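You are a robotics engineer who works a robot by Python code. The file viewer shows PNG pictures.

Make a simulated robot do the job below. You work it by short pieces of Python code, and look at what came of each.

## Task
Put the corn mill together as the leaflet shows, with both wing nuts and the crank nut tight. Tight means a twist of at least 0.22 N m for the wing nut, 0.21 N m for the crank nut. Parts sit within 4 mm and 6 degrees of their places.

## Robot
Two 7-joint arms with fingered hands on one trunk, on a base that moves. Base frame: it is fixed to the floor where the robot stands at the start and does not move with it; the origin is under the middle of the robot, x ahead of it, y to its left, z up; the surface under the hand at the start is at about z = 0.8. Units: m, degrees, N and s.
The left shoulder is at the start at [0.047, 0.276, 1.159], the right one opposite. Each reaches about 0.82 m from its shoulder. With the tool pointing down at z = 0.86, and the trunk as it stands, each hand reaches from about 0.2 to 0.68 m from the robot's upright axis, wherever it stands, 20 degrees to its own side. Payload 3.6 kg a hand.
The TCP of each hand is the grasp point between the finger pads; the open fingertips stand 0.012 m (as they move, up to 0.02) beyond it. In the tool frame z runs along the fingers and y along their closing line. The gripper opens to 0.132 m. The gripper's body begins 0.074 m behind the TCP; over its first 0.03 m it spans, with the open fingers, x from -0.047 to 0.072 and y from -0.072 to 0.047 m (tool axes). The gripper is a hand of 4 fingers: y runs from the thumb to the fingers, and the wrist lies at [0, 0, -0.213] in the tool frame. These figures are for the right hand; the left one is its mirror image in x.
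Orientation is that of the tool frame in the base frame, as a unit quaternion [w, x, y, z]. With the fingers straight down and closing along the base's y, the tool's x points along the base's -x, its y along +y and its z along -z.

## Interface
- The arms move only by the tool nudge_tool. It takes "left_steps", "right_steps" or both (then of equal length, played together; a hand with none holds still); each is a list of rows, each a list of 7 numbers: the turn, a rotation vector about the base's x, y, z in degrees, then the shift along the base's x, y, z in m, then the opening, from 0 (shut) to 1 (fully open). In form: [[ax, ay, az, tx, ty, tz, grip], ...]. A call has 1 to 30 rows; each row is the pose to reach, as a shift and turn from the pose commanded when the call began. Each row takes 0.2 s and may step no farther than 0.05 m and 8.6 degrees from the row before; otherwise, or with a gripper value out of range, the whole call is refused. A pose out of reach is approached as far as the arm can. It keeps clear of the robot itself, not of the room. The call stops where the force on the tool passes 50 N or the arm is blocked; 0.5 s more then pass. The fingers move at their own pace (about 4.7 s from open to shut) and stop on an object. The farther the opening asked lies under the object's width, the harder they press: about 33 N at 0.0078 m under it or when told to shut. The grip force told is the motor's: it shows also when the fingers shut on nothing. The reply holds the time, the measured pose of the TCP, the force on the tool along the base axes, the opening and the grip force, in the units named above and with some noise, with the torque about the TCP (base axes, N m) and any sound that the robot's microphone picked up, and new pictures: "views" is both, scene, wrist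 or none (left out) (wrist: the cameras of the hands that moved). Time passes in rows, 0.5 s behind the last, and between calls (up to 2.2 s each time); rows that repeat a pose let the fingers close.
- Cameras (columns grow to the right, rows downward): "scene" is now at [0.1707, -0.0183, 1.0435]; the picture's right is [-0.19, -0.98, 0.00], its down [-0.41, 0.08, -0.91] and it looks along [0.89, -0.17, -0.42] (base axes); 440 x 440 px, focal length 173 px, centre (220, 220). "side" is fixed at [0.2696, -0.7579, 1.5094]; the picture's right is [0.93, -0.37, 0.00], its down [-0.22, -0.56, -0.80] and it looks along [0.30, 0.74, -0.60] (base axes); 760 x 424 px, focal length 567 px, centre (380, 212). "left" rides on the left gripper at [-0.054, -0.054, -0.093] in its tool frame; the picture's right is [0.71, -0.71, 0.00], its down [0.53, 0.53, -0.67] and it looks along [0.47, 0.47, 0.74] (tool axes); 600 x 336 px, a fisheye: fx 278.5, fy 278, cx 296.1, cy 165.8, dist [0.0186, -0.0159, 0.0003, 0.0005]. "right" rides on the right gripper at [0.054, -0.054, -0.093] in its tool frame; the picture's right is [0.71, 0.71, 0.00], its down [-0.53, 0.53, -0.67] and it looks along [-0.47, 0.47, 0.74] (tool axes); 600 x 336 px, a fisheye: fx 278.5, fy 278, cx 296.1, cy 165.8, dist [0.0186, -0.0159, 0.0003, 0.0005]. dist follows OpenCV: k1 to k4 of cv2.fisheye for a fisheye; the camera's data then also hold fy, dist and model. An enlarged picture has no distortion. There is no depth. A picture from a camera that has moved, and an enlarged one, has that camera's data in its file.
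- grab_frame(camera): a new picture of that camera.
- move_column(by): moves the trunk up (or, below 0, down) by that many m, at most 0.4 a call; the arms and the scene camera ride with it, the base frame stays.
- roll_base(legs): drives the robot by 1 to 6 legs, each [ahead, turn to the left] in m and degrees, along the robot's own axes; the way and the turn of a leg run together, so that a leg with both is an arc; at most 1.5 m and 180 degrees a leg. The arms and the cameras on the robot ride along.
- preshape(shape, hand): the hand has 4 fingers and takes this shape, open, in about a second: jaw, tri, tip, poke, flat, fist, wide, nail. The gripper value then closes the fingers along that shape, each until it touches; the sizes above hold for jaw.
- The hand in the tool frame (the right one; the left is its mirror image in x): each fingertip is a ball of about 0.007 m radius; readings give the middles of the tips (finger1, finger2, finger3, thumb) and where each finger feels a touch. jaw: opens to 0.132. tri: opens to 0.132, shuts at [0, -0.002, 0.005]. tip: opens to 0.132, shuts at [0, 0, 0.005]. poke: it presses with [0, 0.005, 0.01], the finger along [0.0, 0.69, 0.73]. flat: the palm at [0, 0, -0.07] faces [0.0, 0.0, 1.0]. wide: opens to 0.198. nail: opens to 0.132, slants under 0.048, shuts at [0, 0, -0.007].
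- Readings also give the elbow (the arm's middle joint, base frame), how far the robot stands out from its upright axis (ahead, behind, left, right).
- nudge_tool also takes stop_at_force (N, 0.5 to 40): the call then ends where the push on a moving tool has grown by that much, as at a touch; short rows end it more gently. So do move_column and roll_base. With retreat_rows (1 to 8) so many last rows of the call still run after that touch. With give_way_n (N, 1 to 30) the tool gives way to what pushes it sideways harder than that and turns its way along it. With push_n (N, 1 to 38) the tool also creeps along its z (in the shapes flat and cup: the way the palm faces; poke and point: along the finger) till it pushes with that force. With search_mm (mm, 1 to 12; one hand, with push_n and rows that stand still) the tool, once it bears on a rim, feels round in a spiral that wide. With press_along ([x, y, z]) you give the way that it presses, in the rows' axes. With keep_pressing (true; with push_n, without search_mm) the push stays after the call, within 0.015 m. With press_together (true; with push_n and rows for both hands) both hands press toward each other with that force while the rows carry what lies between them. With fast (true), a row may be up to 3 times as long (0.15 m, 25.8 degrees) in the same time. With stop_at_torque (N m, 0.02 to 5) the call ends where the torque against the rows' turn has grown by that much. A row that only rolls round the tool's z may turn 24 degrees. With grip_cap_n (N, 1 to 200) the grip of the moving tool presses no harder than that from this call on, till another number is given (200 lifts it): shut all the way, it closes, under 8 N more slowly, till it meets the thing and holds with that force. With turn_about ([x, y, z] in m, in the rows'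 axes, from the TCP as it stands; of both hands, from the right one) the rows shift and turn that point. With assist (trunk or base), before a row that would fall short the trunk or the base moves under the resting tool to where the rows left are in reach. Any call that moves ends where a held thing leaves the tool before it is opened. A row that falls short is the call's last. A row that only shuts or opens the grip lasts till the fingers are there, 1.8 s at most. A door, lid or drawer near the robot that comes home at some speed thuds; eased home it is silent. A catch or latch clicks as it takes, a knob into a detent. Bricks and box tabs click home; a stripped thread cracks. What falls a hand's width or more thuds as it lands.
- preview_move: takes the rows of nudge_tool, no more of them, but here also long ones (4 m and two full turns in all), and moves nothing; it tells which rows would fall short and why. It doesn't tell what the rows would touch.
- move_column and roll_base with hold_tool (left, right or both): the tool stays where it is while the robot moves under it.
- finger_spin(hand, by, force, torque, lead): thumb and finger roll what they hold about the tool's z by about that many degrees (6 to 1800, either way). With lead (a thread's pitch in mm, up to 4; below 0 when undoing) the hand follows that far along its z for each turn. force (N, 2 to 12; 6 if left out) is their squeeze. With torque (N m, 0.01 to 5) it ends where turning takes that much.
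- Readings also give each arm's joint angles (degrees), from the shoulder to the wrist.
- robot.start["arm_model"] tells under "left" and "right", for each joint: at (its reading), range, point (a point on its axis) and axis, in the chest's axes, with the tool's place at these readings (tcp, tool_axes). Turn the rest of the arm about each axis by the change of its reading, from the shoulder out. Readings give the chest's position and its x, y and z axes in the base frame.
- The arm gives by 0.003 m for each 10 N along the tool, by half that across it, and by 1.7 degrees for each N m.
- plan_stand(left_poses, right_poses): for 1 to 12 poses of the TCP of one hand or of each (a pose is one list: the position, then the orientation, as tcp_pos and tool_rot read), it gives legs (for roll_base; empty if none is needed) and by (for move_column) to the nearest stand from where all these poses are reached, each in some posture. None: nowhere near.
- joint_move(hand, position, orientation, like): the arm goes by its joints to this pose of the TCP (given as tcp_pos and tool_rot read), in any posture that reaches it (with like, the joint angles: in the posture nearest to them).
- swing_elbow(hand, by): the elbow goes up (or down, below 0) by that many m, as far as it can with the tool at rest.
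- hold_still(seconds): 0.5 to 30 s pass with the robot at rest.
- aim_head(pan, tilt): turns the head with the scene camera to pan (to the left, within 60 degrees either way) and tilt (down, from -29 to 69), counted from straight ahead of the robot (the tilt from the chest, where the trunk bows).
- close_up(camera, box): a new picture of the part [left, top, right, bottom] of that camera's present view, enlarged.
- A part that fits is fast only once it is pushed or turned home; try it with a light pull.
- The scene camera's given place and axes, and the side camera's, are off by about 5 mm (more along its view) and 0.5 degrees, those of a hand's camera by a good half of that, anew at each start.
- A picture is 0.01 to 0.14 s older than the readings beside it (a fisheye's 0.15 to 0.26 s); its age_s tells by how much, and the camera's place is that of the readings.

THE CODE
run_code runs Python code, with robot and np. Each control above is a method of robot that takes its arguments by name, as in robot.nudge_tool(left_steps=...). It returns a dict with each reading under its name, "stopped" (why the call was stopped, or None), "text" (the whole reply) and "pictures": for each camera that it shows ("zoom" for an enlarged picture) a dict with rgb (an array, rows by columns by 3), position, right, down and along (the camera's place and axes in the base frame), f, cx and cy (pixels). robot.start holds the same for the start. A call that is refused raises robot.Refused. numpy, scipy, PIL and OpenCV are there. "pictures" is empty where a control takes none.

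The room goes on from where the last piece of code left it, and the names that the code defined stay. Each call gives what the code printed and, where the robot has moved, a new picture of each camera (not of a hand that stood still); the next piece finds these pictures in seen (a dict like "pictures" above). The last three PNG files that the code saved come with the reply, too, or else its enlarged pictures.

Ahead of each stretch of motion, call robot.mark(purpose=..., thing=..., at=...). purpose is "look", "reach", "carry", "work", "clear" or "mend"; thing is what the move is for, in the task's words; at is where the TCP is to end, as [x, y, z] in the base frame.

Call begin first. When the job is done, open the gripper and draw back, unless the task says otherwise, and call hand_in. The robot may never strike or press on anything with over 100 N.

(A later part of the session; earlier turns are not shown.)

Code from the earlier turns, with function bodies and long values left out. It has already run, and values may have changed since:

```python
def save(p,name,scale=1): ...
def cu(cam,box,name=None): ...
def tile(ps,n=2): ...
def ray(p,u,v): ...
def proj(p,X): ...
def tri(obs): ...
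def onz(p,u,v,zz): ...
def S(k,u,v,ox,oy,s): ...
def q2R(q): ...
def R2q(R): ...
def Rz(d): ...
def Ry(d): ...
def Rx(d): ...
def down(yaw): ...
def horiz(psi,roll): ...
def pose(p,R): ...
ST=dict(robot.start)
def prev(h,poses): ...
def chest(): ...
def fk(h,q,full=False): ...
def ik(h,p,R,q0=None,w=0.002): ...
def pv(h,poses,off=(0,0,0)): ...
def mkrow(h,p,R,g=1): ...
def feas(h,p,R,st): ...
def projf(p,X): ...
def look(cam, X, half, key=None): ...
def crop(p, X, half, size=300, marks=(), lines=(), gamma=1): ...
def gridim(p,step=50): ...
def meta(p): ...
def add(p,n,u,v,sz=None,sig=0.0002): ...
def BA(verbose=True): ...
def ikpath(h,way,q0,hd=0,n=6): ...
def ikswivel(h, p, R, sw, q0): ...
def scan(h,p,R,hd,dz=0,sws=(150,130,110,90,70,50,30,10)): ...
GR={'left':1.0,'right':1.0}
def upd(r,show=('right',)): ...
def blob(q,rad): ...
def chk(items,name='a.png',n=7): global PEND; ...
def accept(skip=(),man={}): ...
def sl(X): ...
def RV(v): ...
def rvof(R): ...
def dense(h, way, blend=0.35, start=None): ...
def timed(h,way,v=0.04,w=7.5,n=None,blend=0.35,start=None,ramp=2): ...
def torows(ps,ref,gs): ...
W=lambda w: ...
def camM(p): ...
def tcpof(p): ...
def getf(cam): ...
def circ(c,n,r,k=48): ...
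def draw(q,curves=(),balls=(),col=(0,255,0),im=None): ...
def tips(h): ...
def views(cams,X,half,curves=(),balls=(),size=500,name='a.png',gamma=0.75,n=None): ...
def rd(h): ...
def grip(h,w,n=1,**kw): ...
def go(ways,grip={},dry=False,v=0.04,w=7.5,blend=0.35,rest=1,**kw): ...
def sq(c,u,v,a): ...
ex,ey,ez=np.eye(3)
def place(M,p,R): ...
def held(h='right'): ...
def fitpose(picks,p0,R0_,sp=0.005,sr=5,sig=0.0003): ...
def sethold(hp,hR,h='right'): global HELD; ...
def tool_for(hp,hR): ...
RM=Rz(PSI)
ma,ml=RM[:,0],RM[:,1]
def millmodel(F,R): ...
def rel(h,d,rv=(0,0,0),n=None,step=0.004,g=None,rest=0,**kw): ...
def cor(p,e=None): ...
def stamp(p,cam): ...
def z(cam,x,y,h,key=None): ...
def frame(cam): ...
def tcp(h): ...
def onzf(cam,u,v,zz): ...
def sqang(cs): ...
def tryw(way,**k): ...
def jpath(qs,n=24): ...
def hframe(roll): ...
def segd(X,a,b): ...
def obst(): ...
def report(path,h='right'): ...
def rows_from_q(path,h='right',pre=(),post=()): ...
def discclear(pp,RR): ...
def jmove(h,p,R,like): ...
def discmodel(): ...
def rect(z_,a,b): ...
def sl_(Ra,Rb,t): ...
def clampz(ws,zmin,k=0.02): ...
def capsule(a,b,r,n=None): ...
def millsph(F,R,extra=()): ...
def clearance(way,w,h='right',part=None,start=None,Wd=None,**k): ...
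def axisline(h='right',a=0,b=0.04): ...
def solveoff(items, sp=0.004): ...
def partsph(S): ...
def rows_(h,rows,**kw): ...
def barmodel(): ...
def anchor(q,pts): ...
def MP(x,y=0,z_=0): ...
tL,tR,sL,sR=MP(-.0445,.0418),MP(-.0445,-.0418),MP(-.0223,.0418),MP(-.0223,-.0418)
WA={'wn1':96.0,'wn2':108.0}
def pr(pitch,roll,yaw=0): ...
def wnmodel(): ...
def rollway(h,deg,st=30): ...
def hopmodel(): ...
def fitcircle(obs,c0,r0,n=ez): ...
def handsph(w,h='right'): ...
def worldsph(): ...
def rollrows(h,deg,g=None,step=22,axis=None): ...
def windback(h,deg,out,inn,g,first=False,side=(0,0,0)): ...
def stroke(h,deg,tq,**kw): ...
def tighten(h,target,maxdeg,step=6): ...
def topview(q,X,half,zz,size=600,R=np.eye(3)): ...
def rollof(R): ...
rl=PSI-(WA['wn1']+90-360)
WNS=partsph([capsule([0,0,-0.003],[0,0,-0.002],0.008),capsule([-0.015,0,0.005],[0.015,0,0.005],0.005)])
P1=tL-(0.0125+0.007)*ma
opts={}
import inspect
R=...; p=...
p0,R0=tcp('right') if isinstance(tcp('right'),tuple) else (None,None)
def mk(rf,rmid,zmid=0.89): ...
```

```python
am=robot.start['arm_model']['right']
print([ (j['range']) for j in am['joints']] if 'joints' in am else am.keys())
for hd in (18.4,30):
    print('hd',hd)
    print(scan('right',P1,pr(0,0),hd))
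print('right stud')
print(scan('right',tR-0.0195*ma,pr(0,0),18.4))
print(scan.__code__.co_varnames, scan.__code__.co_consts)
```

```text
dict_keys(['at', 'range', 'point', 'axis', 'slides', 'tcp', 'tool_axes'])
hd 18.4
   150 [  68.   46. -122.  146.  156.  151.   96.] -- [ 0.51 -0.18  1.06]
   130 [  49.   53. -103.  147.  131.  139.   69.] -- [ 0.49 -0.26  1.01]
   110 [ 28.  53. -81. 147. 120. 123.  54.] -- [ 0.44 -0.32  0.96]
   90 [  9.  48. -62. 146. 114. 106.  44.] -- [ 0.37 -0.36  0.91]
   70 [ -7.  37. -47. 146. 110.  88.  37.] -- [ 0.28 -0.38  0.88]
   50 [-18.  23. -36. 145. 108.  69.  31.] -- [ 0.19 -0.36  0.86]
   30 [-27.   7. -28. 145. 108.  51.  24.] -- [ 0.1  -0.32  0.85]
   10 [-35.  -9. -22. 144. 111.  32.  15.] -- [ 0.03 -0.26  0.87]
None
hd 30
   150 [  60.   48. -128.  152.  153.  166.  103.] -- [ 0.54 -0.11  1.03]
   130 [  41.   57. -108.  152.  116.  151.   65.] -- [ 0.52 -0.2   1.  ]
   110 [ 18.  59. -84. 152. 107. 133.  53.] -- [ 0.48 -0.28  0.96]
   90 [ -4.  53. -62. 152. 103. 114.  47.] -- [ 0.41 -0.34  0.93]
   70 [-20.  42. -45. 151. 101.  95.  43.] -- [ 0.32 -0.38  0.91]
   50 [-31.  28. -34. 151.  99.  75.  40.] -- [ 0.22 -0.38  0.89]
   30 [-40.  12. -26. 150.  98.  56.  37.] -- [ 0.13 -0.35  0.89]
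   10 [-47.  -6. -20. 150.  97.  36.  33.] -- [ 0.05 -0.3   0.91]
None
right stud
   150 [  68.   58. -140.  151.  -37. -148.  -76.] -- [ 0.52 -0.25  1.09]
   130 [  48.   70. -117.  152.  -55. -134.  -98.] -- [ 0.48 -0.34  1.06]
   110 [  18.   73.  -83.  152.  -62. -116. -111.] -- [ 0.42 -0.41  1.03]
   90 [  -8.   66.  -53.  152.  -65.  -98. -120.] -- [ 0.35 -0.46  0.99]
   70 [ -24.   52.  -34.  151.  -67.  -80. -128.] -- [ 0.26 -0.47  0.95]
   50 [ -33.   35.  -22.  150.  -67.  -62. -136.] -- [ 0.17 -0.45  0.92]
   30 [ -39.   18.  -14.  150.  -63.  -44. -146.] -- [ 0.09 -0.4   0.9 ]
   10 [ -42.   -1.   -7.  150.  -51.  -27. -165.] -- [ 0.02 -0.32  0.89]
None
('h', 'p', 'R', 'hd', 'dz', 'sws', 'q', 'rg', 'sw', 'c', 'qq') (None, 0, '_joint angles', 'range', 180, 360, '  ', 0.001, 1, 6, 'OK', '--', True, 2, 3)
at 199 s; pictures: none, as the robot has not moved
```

```python
print(am['range']); print(am['at']); print(np.round(am['point'],3)); print(np.round(am['axis'],2)); print(am['slides'], am['tcp'], am['tool_axes'])
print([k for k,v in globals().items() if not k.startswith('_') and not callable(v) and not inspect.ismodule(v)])
q=np.array(ST['right_joint angles'])
way=mk(0,61)
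pp,RR=p0,R0
for p,R in way:
    for t in np.linspace(0,1,5)[1:]:
        pi=pp+(p-pp)*t; Ri=sl_(RR,R,t)
        r=ik('right',pi,Ri,q)
        q=r[0] if isinstance(r,tuple) else r
        print(np.round(pi,3),np.round(q), r[1:] if isinstance(r,tuple) else '')
    pp,RR=p,R
```

```text
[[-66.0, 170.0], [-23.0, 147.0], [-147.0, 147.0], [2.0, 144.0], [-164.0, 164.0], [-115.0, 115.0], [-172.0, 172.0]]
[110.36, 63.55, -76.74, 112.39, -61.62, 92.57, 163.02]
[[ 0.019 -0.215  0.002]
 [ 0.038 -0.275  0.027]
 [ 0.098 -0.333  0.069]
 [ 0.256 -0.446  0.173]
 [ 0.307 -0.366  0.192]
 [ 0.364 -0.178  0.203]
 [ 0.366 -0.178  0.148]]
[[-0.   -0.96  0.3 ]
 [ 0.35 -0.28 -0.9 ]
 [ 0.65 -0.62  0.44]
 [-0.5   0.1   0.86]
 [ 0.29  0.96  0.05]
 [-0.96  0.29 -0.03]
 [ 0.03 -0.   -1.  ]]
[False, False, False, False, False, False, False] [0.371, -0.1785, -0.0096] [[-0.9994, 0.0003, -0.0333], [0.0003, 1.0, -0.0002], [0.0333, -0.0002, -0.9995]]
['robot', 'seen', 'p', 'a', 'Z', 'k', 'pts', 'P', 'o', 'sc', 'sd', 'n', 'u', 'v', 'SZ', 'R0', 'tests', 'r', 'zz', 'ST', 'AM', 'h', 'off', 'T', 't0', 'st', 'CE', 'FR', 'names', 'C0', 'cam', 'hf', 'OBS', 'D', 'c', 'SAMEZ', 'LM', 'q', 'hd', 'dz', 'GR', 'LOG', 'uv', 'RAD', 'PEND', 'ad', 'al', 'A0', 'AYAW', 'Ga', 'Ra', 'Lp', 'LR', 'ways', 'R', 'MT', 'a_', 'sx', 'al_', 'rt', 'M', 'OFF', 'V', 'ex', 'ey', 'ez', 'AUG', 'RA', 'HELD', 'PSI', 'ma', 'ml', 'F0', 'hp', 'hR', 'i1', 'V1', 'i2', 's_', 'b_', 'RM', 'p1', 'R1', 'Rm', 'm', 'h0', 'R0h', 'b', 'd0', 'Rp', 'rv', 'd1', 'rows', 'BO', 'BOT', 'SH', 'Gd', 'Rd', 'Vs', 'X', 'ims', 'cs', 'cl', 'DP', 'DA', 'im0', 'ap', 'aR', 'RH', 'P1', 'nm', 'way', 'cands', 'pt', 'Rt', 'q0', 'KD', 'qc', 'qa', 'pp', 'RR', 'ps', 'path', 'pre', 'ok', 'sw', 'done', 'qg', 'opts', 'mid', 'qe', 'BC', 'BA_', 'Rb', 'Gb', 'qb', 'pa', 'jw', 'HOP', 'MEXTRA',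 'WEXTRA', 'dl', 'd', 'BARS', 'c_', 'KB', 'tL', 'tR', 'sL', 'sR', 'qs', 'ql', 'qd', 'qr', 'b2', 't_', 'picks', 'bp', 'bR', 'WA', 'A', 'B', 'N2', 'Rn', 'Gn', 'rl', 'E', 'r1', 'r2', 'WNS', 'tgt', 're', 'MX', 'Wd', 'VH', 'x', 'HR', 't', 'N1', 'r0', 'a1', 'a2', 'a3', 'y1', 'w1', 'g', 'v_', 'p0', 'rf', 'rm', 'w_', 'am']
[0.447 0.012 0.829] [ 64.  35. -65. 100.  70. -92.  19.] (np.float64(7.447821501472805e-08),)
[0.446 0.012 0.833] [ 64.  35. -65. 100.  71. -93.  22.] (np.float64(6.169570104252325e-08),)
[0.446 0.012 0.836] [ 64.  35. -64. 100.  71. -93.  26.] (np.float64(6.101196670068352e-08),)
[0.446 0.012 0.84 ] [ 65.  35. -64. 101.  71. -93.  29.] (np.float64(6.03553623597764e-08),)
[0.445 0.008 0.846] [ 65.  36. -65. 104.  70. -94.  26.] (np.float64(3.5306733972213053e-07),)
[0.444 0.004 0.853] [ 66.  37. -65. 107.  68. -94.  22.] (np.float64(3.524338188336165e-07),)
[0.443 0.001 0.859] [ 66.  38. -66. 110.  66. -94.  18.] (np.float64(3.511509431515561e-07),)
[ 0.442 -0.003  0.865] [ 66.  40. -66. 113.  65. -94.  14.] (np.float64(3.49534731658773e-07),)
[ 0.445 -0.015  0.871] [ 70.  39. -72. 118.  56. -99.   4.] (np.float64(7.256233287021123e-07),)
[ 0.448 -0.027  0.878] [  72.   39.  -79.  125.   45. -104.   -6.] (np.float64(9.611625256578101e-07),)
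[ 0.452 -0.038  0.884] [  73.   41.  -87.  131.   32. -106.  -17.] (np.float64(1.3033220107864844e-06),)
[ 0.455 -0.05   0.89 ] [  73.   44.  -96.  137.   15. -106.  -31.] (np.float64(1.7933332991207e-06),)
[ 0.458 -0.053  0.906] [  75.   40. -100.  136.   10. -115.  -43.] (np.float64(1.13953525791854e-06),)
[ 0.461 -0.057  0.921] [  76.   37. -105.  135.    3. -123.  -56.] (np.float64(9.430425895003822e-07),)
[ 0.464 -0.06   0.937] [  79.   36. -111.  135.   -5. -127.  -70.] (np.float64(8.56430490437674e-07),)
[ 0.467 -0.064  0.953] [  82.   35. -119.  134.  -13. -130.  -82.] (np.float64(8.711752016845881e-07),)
at 199 s; pictures: none, as the robot has not moved
```

```python
scan('right',P1,pr(0,0),0)
def mk2(rf,ymid,zmid,pm=45):
    return [(np.array([0.4458,0.0118,0.8402]),pr(90,157.8)),
            (np.array([0.4418,-0.0082,0.8652]),pr(80,157.8-0.1*(157.8-rf))),
            (np.array([0.450,ymid,zmid]),pr(pm,157.8-0.5*(157.8-rf))),
            (P1,pr(0,rf))]
for rf in (90,120,158):
  for ym,zm in ((-0.05,0.89),(-0.08,0.875)):
    w_=mk2(rf,ym,zm)
    print(rf,ym,zm, go({'right':w_},dry=True))
```

```text
150 [  77.   38. -114.  134.  -20. -128.  -90.] -- [ 0.44 -0.27  1.09]
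   130 [  59.   43.  -97.  135.  -36. -119. -110.] -- [ 0.41 -0.33  1.02]
   110 [  41.   42.  -80.  135.  -47. -106. -125.] OK [ 0.36 -0.37  0.96]
   90 [  24.   36.  -63.  134.  -54.  -92. -137.] OK [ 0.3  -0.38  0.9 ]
   70 [  10.   27.  -50.  134.  -58.  -77. -148.] OK [ 0.22 -0.37  0.85]
   50 [  -2.   14.  -40.  133.  -60.  -61. -158.] OK [ 0.14 -0.33  0.83]
   30 [ -12.    0.  -32.  133.  -59.  -44. -170.] OK [ 0.07 -0.28  0.83]
   10 [-20. -15. -26. 132. -51. -29. 173.] OK [ 0.01 -0.21  0.85]
19 rows: right hand would fall short: row 18, 19 (row 18: the arm would meet the robot's body; short by 0.003 m and 3.0 degrees; another posture of the arm reaches the last pose; with assist the robot looks for a place from which the rows are in reach)
90 -0.05 0.89 False
19 rows: every row is in reach
90 -0.08 0.875 True
17 rows: every row is in reach
120 -0.05 0.89 True
17 rows: every row is in reach
120 -0.08 0.875 True
16 rows: every row is in reach
158 -0.05 0.89 True
16 rows: every row is in reach
158 -0.08 0.875 True
at 199 s; pictures: scene, side
```

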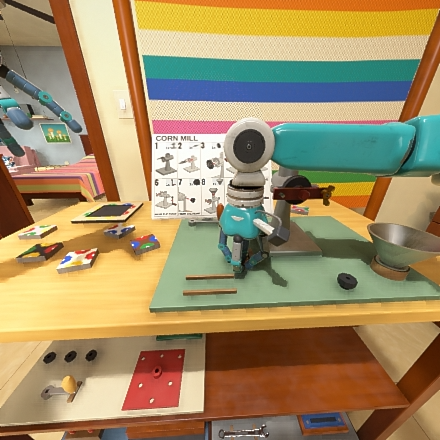

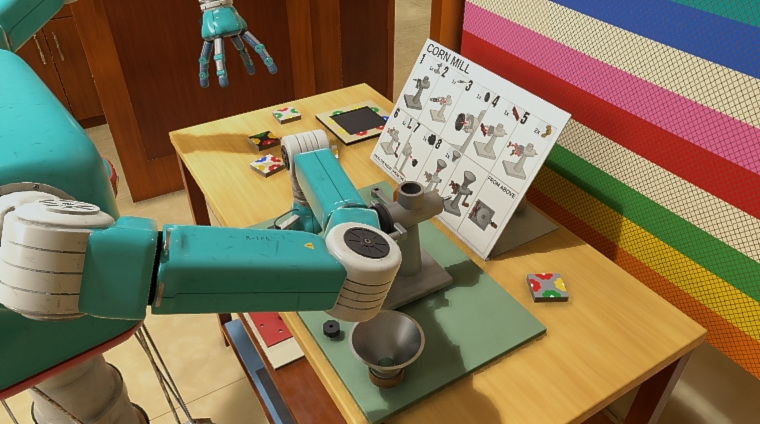

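```python
w_=[(np.array([0.4463,0.0118,0.8402]),pr(90,157.8)),
    (np.array([0.4438,-0.0032,0.8702]),pr(80,157.8)),
    (np.array([0.448,-0.045,0.915]),pr(40,157.8)),
    (P1-0.003*ma,pr(0,157.8))]
print(go({'right':w_},dry=True))
c=clearance(w_,0.012,'right',WNS)
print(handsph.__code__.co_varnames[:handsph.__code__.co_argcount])
for p,R in w_:
    cam=p+R@np.array([0.054,-0.054,-0.093]); print(np.round(cam,3))
```

```text
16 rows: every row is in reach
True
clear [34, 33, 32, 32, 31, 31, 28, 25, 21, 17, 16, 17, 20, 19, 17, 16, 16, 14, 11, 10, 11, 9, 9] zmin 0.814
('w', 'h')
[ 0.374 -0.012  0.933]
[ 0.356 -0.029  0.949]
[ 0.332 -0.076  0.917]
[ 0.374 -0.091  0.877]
at 199 s; pictures: scene, side
```

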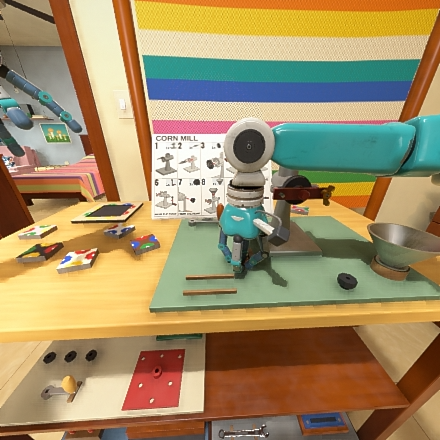

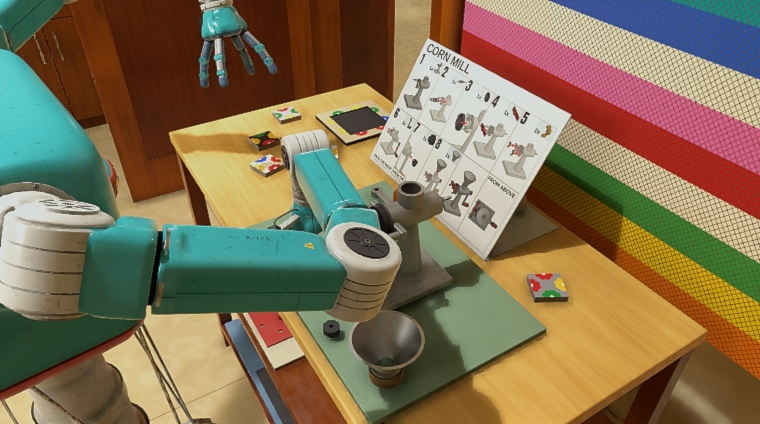

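```python
robot.mark(purpose='carry',thing='wing nut',at=(tL-0.006*ma).tolist())
r=go({'right':w_},rest=2,v=0.03,w=6.5)
print(r['text'][:900] if isinstance(r,dict) else r)
hp,hR=held()
V=views(['left','right','scene','side'],tL-0.004*ma,0.035,name='a.png')
```

```text
t 203.1 stopped: None | left_mean force: [-0.21, 0.05, -0.01] / right_mean force: [0.17, -0.02, -0.44] / right_touch: [[0.009, -0.0011, 0.0019], [0.0004, 0.0059, 0.0014], [-0.0063, -0.0013, 0.0026], [0.0011, -0.0104, 0.0023]] / right joints allow a turn about the tool's z of: [190.0, -210.0]
  right [ 0.4651 -0.0647  0.9531] z [0.988 0.157 0.003] x [-0.09   0.581 -0.809] F [-1.2, -0.7, -1.2] T [0.0, -0.02, -0.01] w 0.0224 g 32.6 q [44.6, 42.8, -83.1, 134.9, -45.0, -109.2, 35.2]
  miss [ 0.7 -0.4  0.1] [-0.04 -0.15 -0.02]
t: 203.1
left_tcp_pos: [0.399, 0.3281, 1.051]
left_tool_rot: [0.15, 0.956, -0.238, 0.088]
left_ft_force: [-0.1, 0.0, -0.6]
left_mean force: [-0.21, 0.05, -0.01]
left_ft_torque: [0.0, 0.01, -0.04]
left_width: 0.1318
left_gripper_force: 0.0
left_shape: jaw
left_fingertips: [[-0.0739, 0.0003, 0.0056], [-0.0003, 0.0731, 0.0052], [0.0735, -0.0004, 0.0051], [0.0007, -0.0732, 0.0044]]
left_joint angles: [90.6, 65.2, -71.4, 95.4, -64.4, 79.7, 93.3]
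left_elbow: [0.1158, 0.526, 1.2232]
right_tcp_pos: [0.4675, -0.0651, 0.952]
right_tool_rot: [0.654, 0.166, 0.687, 0.27]
right_ft_force: [-1.2, -0.7, -1.2]
right_mean force: [0.17, -0.02, -0.44]
right_ft_torque: [0.0, -0.02, -0.01]
right_width: 0.0224
right_gripper_force: 32.6
right_shape: jaw
right_fingertips: [[0.012, 0.0, 0.002], [0.0003, 0.0089, 0.0006], [-0.0087, 0.0005, 0.0024], [0.0005, -0.0126, 0.0021]]
right_touch: [[0.009, -0.0011, 0.0019], [
at 203 s; pictures: scene, right, side, a.png
```

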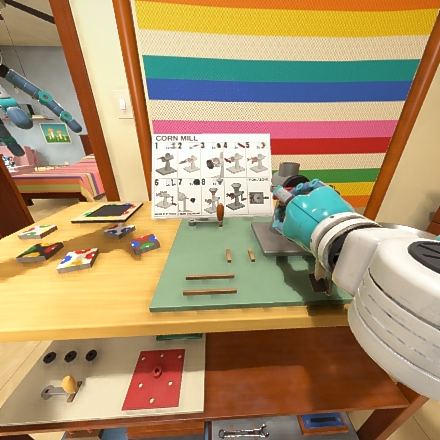

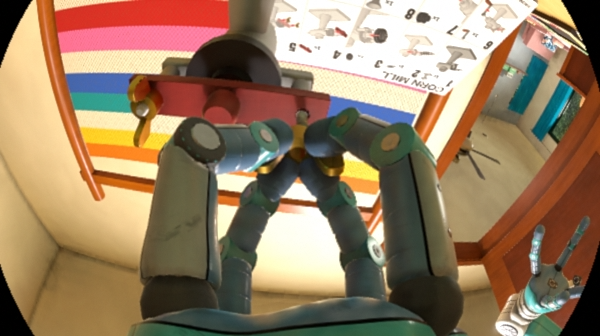

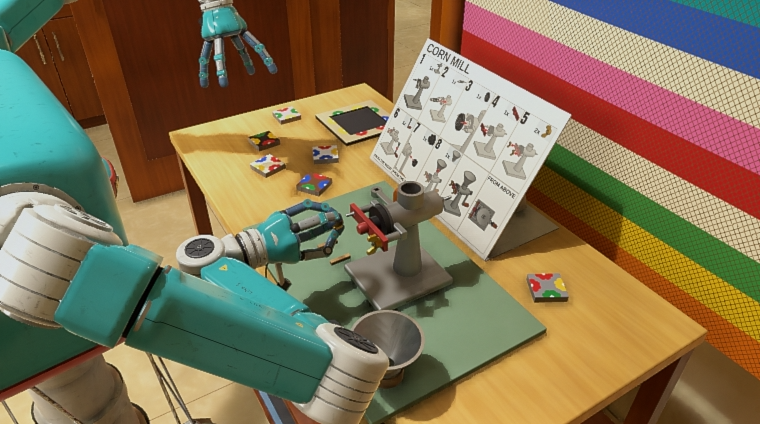

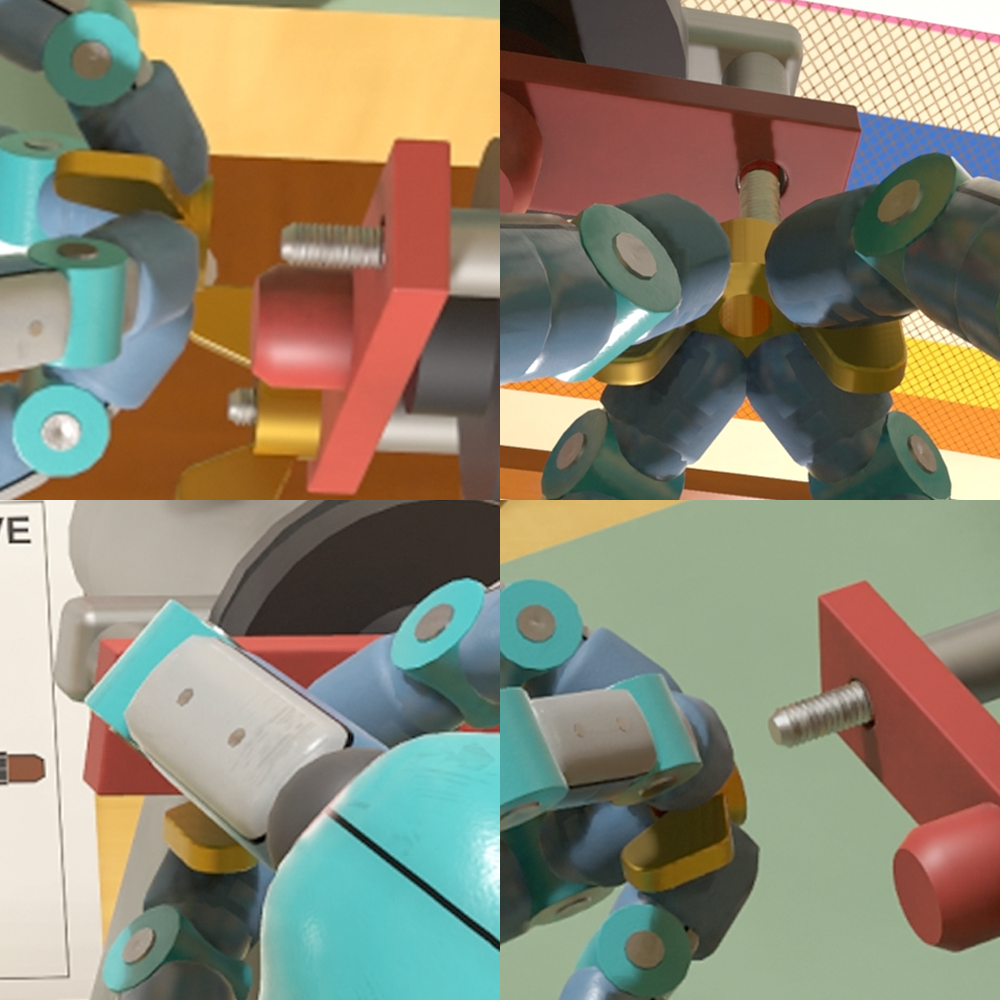

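```python
M=wnmodel()
print([ (np.round(np.min(c,0),4),np.round(np.max(c,0),4)) for c in M])
hp,hR=held()
p,R=tcp('right')
print('held in tool',np.round(R.T@(hp-p),4),np.round(R.T@hR,2))
cv=place(M,hp,hR)+[circ(tL,ma,0.003),circ(MP(-0.0293,0.0418,0),ma,0.003),np.array([tL-0.02*ma,tL+0.015*ma])]
V=views(['left','right','side'],tL-0.006*ma,0.022,curves=cv,name='a.png',size=600)
```

```text
[(array([-0.008, -0.008,  0.   ]), array([0.008, 0.008, 0.   ])), (array([-0.008, -0.008, -0.01 ]), array([ 0.008,  0.008, -0.01 ])), (array([-0.0033, -0.0033,  0.    ]), array([0.0033, 0.0033, 0.    ])), (array([ 0.0065,  0.    , -0.007 ]), array([0.019, 0.   , 0.012])), (array([-0.019,  0.   , -0.007]), array([-0.0065,  0.    ,  0.012 ]))]
held in tool [ 0.    -0.     0.002] [[ 0.7   0.71 -0.  ]
 [ 0.71 -0.7  -0.  ]
 [-0.    0.   -1.  ]]
Traceback (most recent call last):
  File "code107", line 7, in <module>
    V=views(['left','right','side'],tL-0.006*ma,0.022,curves=cv,name='a.png',size=600)
  File "code24", line 34, in views
    q=crop(look(c,X,half*1.15),X,half,size,gamma=gamma);V[c]=q;ims.append(draw(q,curves,balls))
                                                        ~^^^
TypeError: list indices must be integers or slices, not str
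at 203 s; pictures: 871_zoom.png
```

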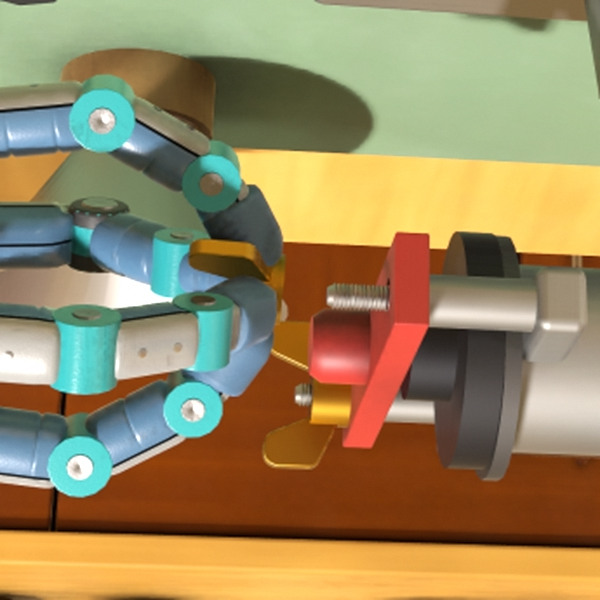

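```python
V={}
_=views(['left','right','side'],tL-0.006*ma,0.022,curves=cv,name='a.png',size=600)
_=views(['left','right','side'],tL-0.006*ma,0.022,name='b.png',size=600)
```

```text
at 203 s; pictures: a.png, b.png
```

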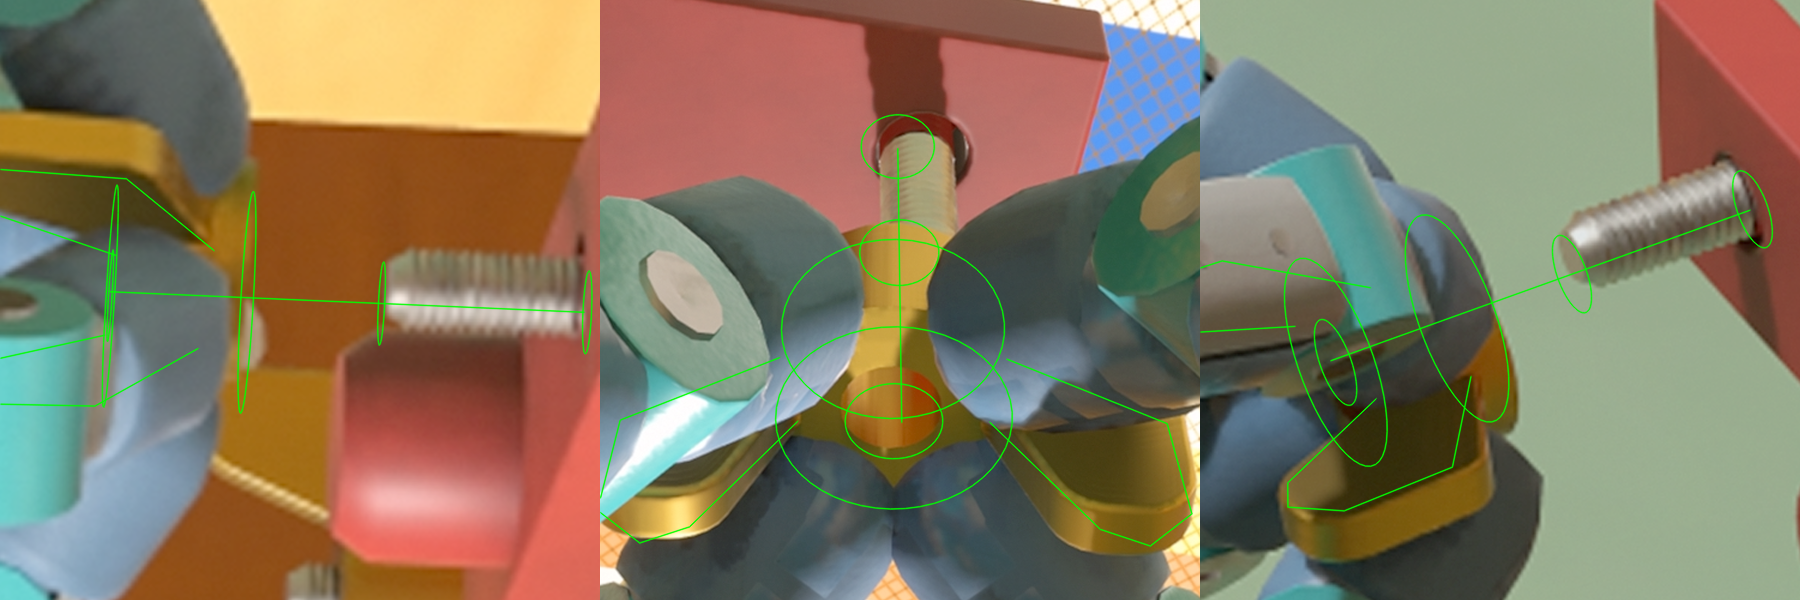

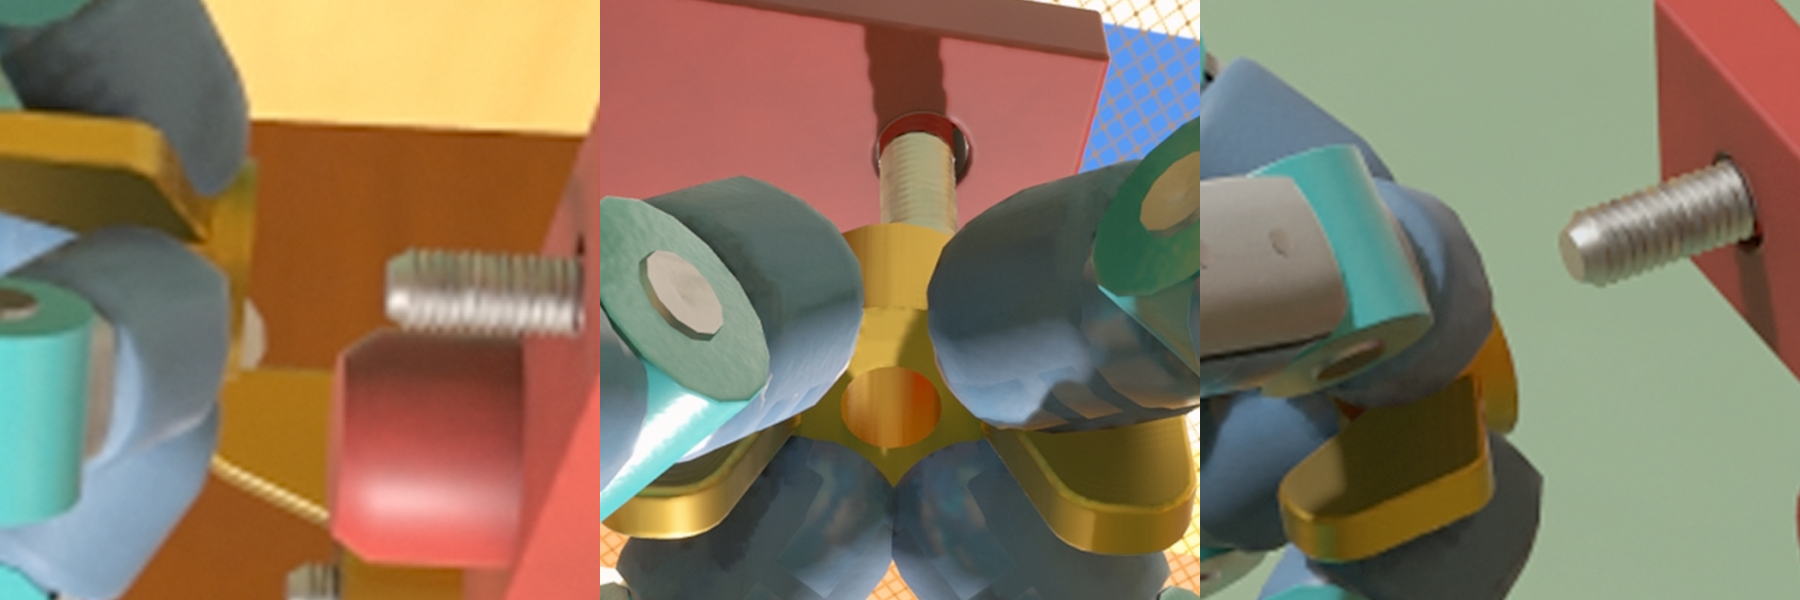

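```python
def jac(q,X):
    return np.array([(np.array(proj(q,X+0.001*d))-np.array(proj(q,X))).ravel() for d in (ma,ml,ez)]).T
A=[];b=[]
for c,dv,perp in (('left',(0,19),(-0.04,1)),('right',(23,0),(1,0)),('side',(-9,-25.5),(0.34,0.94))):
    J=jac(V[c],tL-0.008*ma); n_=np.array(perp)/np.linalg.norm(perp)
    A.append((n_@J)[1:]); b.append(n_@np.array(dv))
s=np.linalg.lstsq(np.array(A),np.array(b),rcond=None)[0]
print(np.round(A,1),np.round(b,1),s,np.array(A)@s)
d=0.001*(s[0]*ml+s[1]*ez)+0.007*ma
r=rel('right',d,step=0.003,rest=2)
hp,hR=held()
cv=place(M,hp,hR)+[circ(tL,ma,0.003),circ(MP(-0.0293,0.0418,0),ma,0.003),np.array([tL-0.02*ma,tL+0.015*ma])]
_=views(['left','right','side'],tL-0.003*ma,0.022,curves=cv,name='a.png',size=600)
```

```text
[[ -4.2  13.3]
 [ 13.8  -2.2]
 [ -8.9 -10.4]] [ 19.  23. -27.] [1.6291 1.636 ] [ 14.8045  18.8625 -31.4852]
t 204.6 stopped: None | left_mean force: [0.02, 0.13, 0.05] / right_mean force: [0.16, -0.04, -0.19] / right_touch: [[0.009, -0.0012, 0.0023], [0.001, 0.0066, 0.0016], [-0.0064, -0.0006, 0.0014], [0.001, -0.0101, 0.0022]] / right joints allow a turn about the tool's z of: [190.0, -210.0]
  right [ 0.4724 -0.0607  0.9547] z [0.988 0.157 0.001] x [-0.092  0.581 -0.809] F [-0.6, 0.6, -0.4] T [0.01, -0.01, -0.01] w 0.0221 g 33.2 q [40.1, 42.1, -77.2, 134.0, -46.1, -104.4, 31.7]
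at 205 s; pictures: scene, right, side, a.png
```

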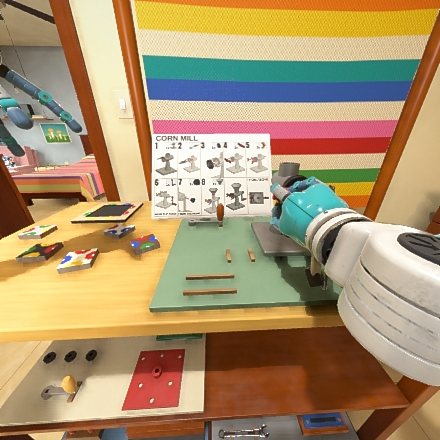

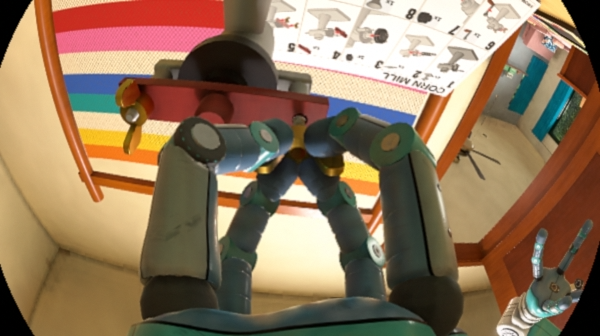

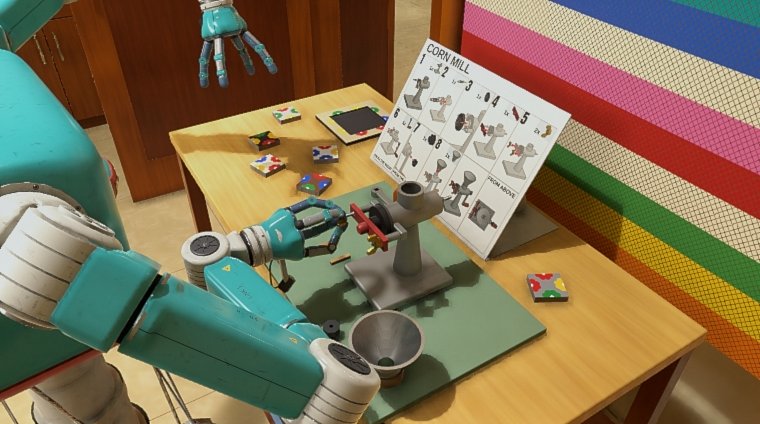

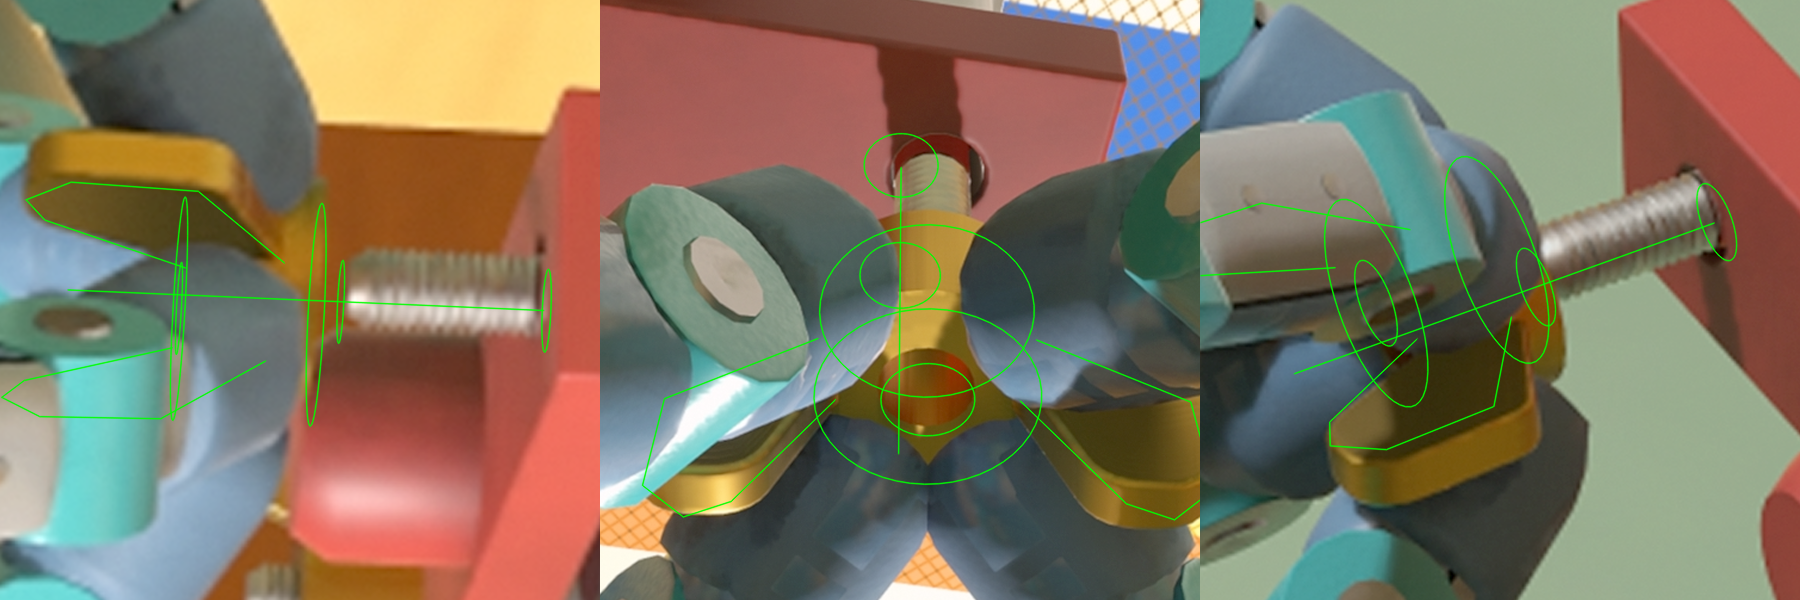

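```python
robot.mark(purpose='work',thing='wing nut',at=(tL+0.002*ma).tolist())
pa_,_R=tcp('right')
dd=0.0003*ml
rows=[[0,0,0,*dd,GR['right']] for i in range(9)]
r=rows_('right',rows,push_n=3,press_along=ma.tolist())
print(np.round(RM.T@(tcp('right')[0]-pa_),4), [l for l in r['text'].split('\n') if 'went' in l or 'sound' in l])
cv=[np.array([tL-0.02*ma,tL+0.015*ma])]
_=views(['left','right','side'],tL+0.003*ma,0.022,curves=cv,name='a.png',size=600)
```

```text
t 206.9 stopped: None | left_mean force: [-0.07, -0.08, 0.09] / right_mean force: [0.12, 0.1, -0.38] / right_touch: [[0.0085, -0.001, 0.002], [0.0006, 0.0062, 0.002], [-0.0056, -0.0008, 0.0019], [0.0013, -0.0103, 0.0018]] / right joints allow a turn about the tool's z of: [190.0, -220.0]
  right [ 0.4804 -0.0596  0.955 ] z [0.987 0.158 0.   ] x [-0.092  0.579 -0.81 ] F [-0.8, 1.5, -0.8] T [0.02, 0.0, 0.04] w 0.0224 g 32.8 q [40.5, 42.5, -76.2, 132.9, -44.9, -103.0, 32.4]
  tips [[0.012, 0.0, 0.002], [0.0, 0.0086, 0.0023], [-0.0087, 0.0005, 0.0024], [0.0005, -0.0126, 0.0021]]
[ 0.0081 -0.0002  0.0003] []
at 207 s; pictures: scene, right, side, a.png
```

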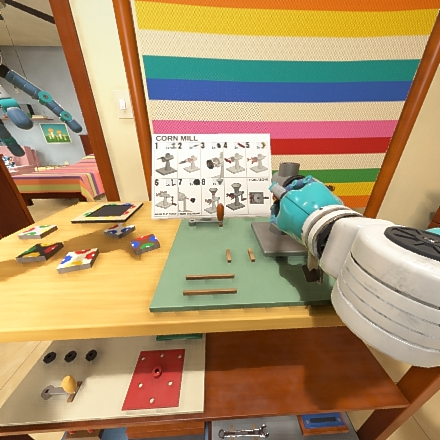

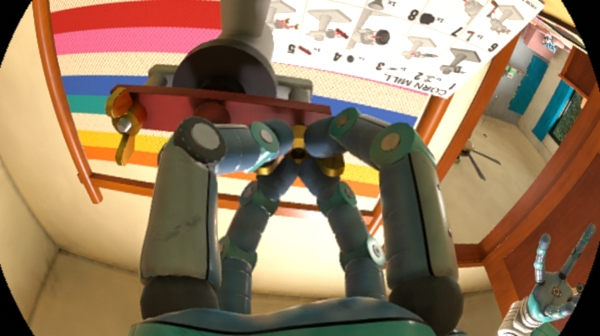

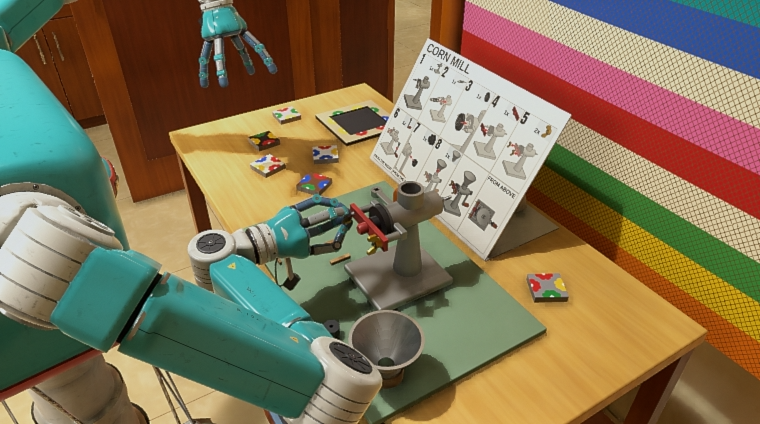

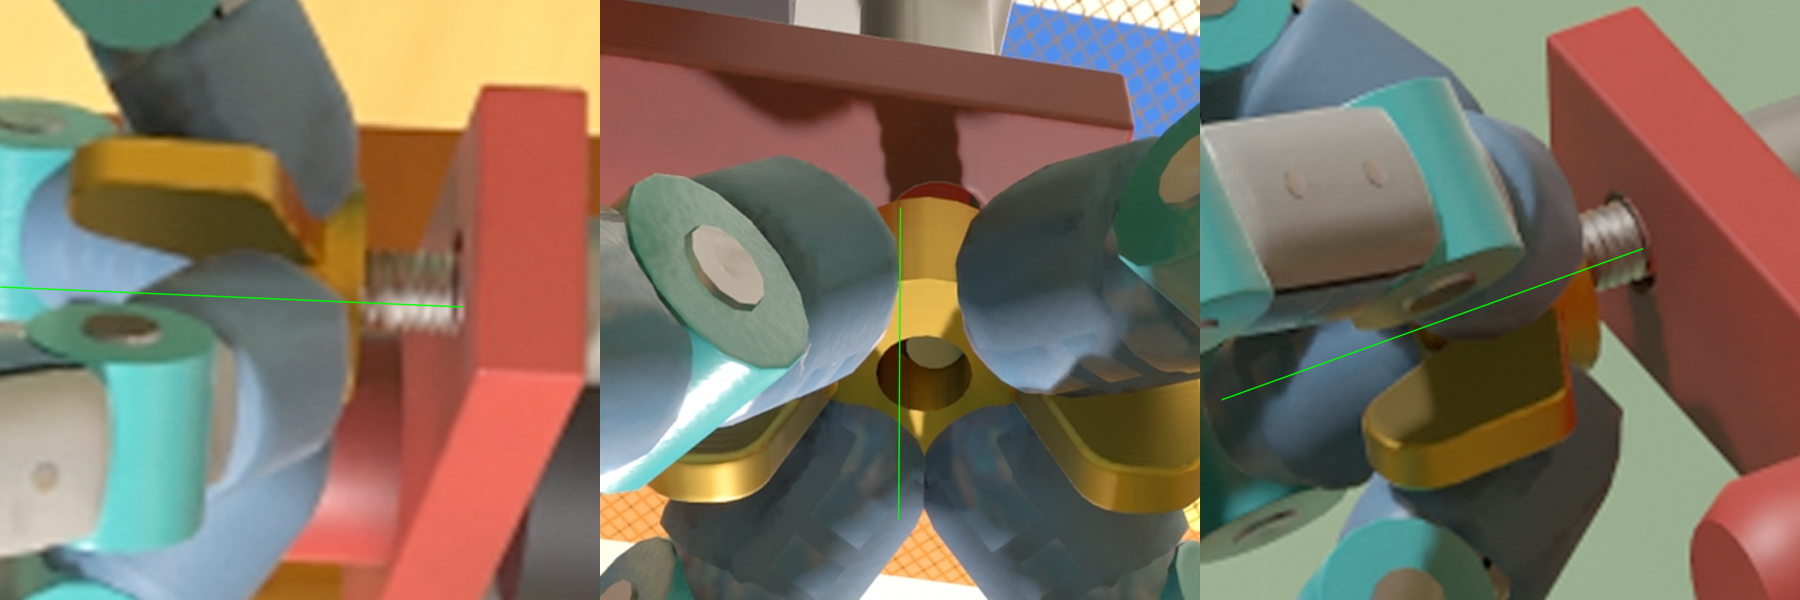

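```python
pa_,R=tcp('right')
dd=0.0004*ml
rows=[[0,0,0,*dd,GR['right']] for i in range(6)]
r=rows_('right',rows,push_n=3,press_along=ma.tolist())
print(np.round(RM.T@(tcp('right')[0]-pa_),4))
rr=rollrows('right',198)
print(np.round(rr,3)[[0,-1]])
print(robot.preview_move(right_steps=rr)['text'][:400])
_=views(['left','right','side'],tL+0.003*ma,0.022,curves=cv,name='a.png',size=600)
```

```text
t 208.6 stopped: None | left_mean force: [-0.26, 0.11, -0.15] / right_mean force: [-1.44, -1.05, 0.1] / right_touch: [[0.0085, -0.0005, 0.0016], [0.0019, 0.0058, 0.0024], [-0.0056, -0.0016, 0.0017], [0.0011, -0.0101, 0.0016]] / right joints allow a turn about the tool's z of: [190.0, -220.0]
  right [ 0.4848 -0.0586  0.955 ] z [0.988 0.156 0.002] x [-0.091  0.582 -0.808] F [-3.4, -1.5, 1.1] T [0.0, 0.03, 0.0] w 0.0224 g 33.0 q [40.7, 42.5, -75.7, 132.3, -44.3, -102.4, 32.6]
  tips [[0.012, 0.0, 0.002], [0.0, 0.0086, 0.0023], [-0.0087, 0.0005, 0.0024], [0.0005, -0.0126, 0.0021]]
[ 0.0045  0.0003 -0.    ]
[[ 10.865   1.718   0.018   0.      0.      0.      0.053]
 [195.571  30.918   0.325   0.      0.      0.      0.053]]
right hand would fall short: row 10 (row 10: the arm would meet the robot's body; short by 0.0 m and 3.0 degrees; another posture of the arm reaches the last pose; with assist the robot looks for a place from which the rows are in reach)
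right fingertips at the last pose, as now bent (base frame): [[0.492, -0.068, 0.961], [0.492, -0.064, 0.947], [0.49, -0.051, 0.949], [0.49, -0.051, 0.965]]
at 209 s; pictures: scene, right, side, a.png
```

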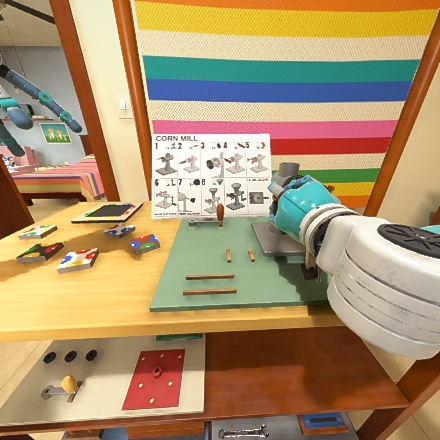

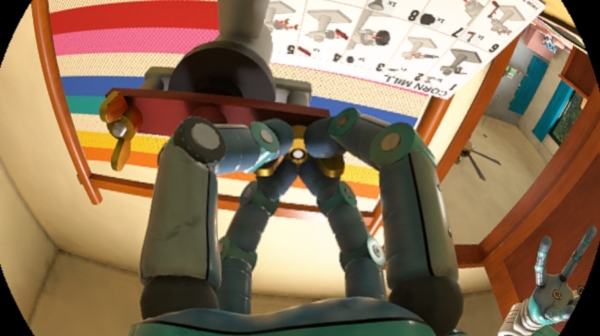

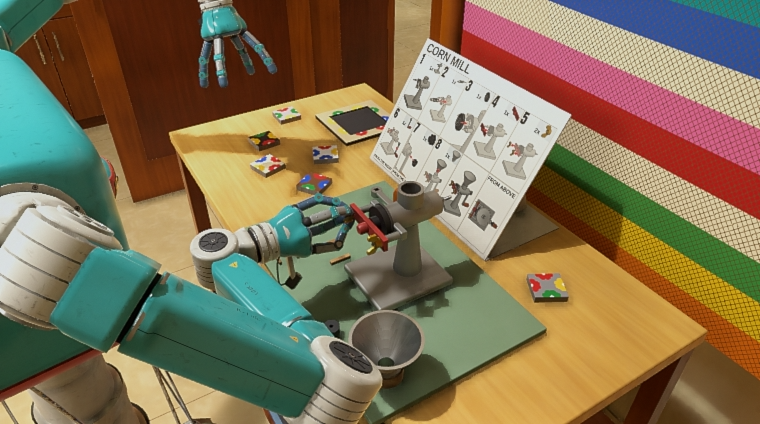

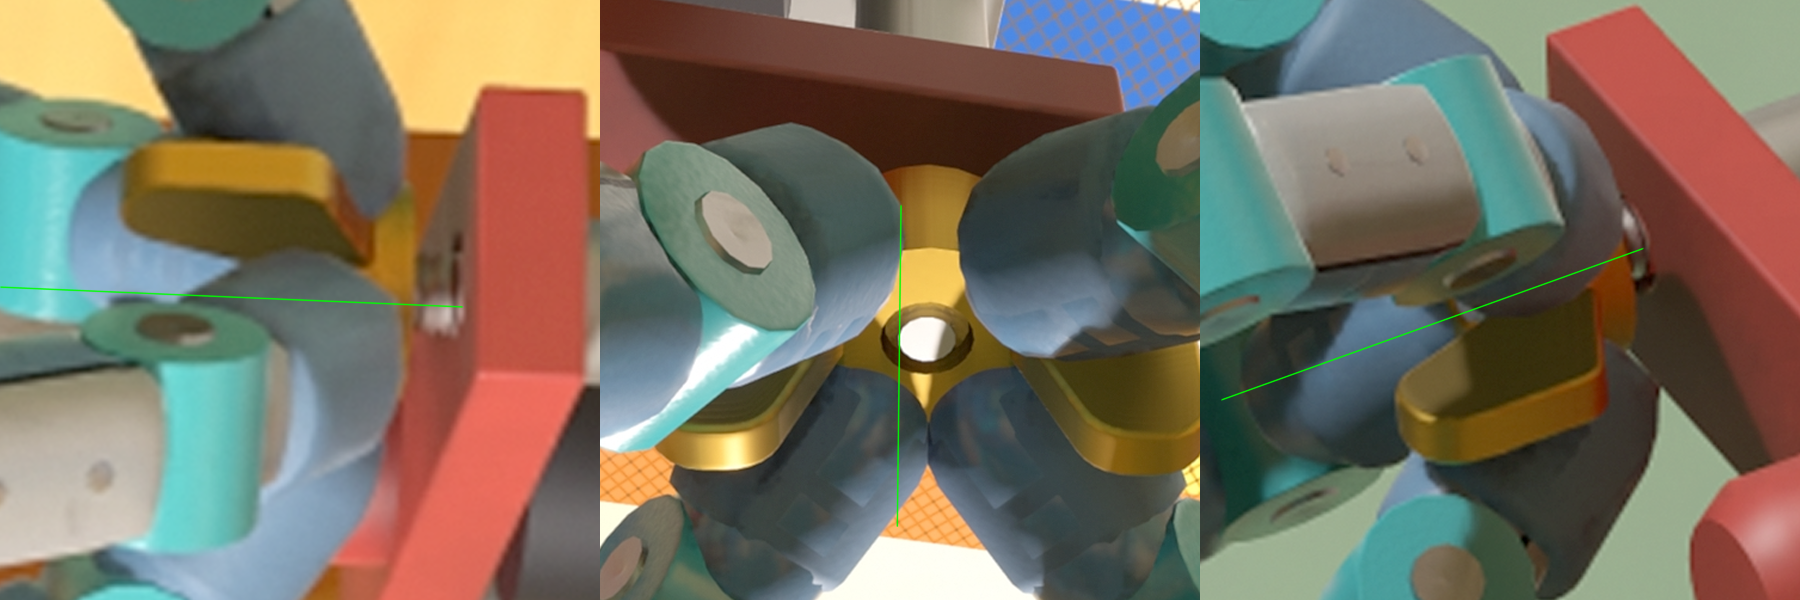

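```python
p,R=tcp('right')
ecc=R@np.array([0.0008,-0.001,0])
AXL=p+ecc  # stud axis point as measured by the hand
rr=rollrows('right',185)
print(robot.preview_move(right_steps=rr)['text'][:200])
try:
    r=rows_('right',rr,push_n=2.5,stop_at_torque=0.15,turn_about=ecc.tolist())
except robot.Refused as e:
    print('refused',e)
p,R=tcp('right');print(rollof(R),np.round(RM.T@(p-AXL),4),ST['right_elbow'])
_=views(['left','right','side'],tL+0.003*ma,0.03,curves=cv,name='a.png',size=600)
```

```text
every row is in reach
right fingertips at the last pose, as now bent (base frame): [[0.492, -0.066, 0.963], [0.492, -0.065, 0.948], [0.49, -0.052, 0.947], [0.489, -0.049, 0.963]]
t 211.2 stopped: None | right_touch: [[0.0092, -0.0016, 0.0017], [0.001, 0.0052, 0.0017], [-0.0056, -0.0013, 0.0025], [0.0006, -0.0097, 0.0025]] / right joints allow a turn about the tool's z of: [0.0, -360.0]
  right [ 0.4857 -0.0598  0.9508] z [ 0.987  0.158 -0.004] x [ 0.107 -0.65   0.752] F [-4.3, -0.5, -6.7] T [-0.06, 0.02, 0.02] w 0.0226 g 32.3 q [-7.4, 1.0, -29.7, 130.0, -56.4, -45.4, 173.8]
  tips [[0.0123, -0.0001, 0.0008], [0.0, 0.0086, 0.0023], [-0.01, 0.0003, 0.0015], [0.0005, -0.0126, 0.0021]]
-17.044535911706244 [ 0.0007 -0.001  -0.003 ] [0.091, -0.2764, 0.8276]
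at 211 s; pictures: scene, right, side, a.png
```

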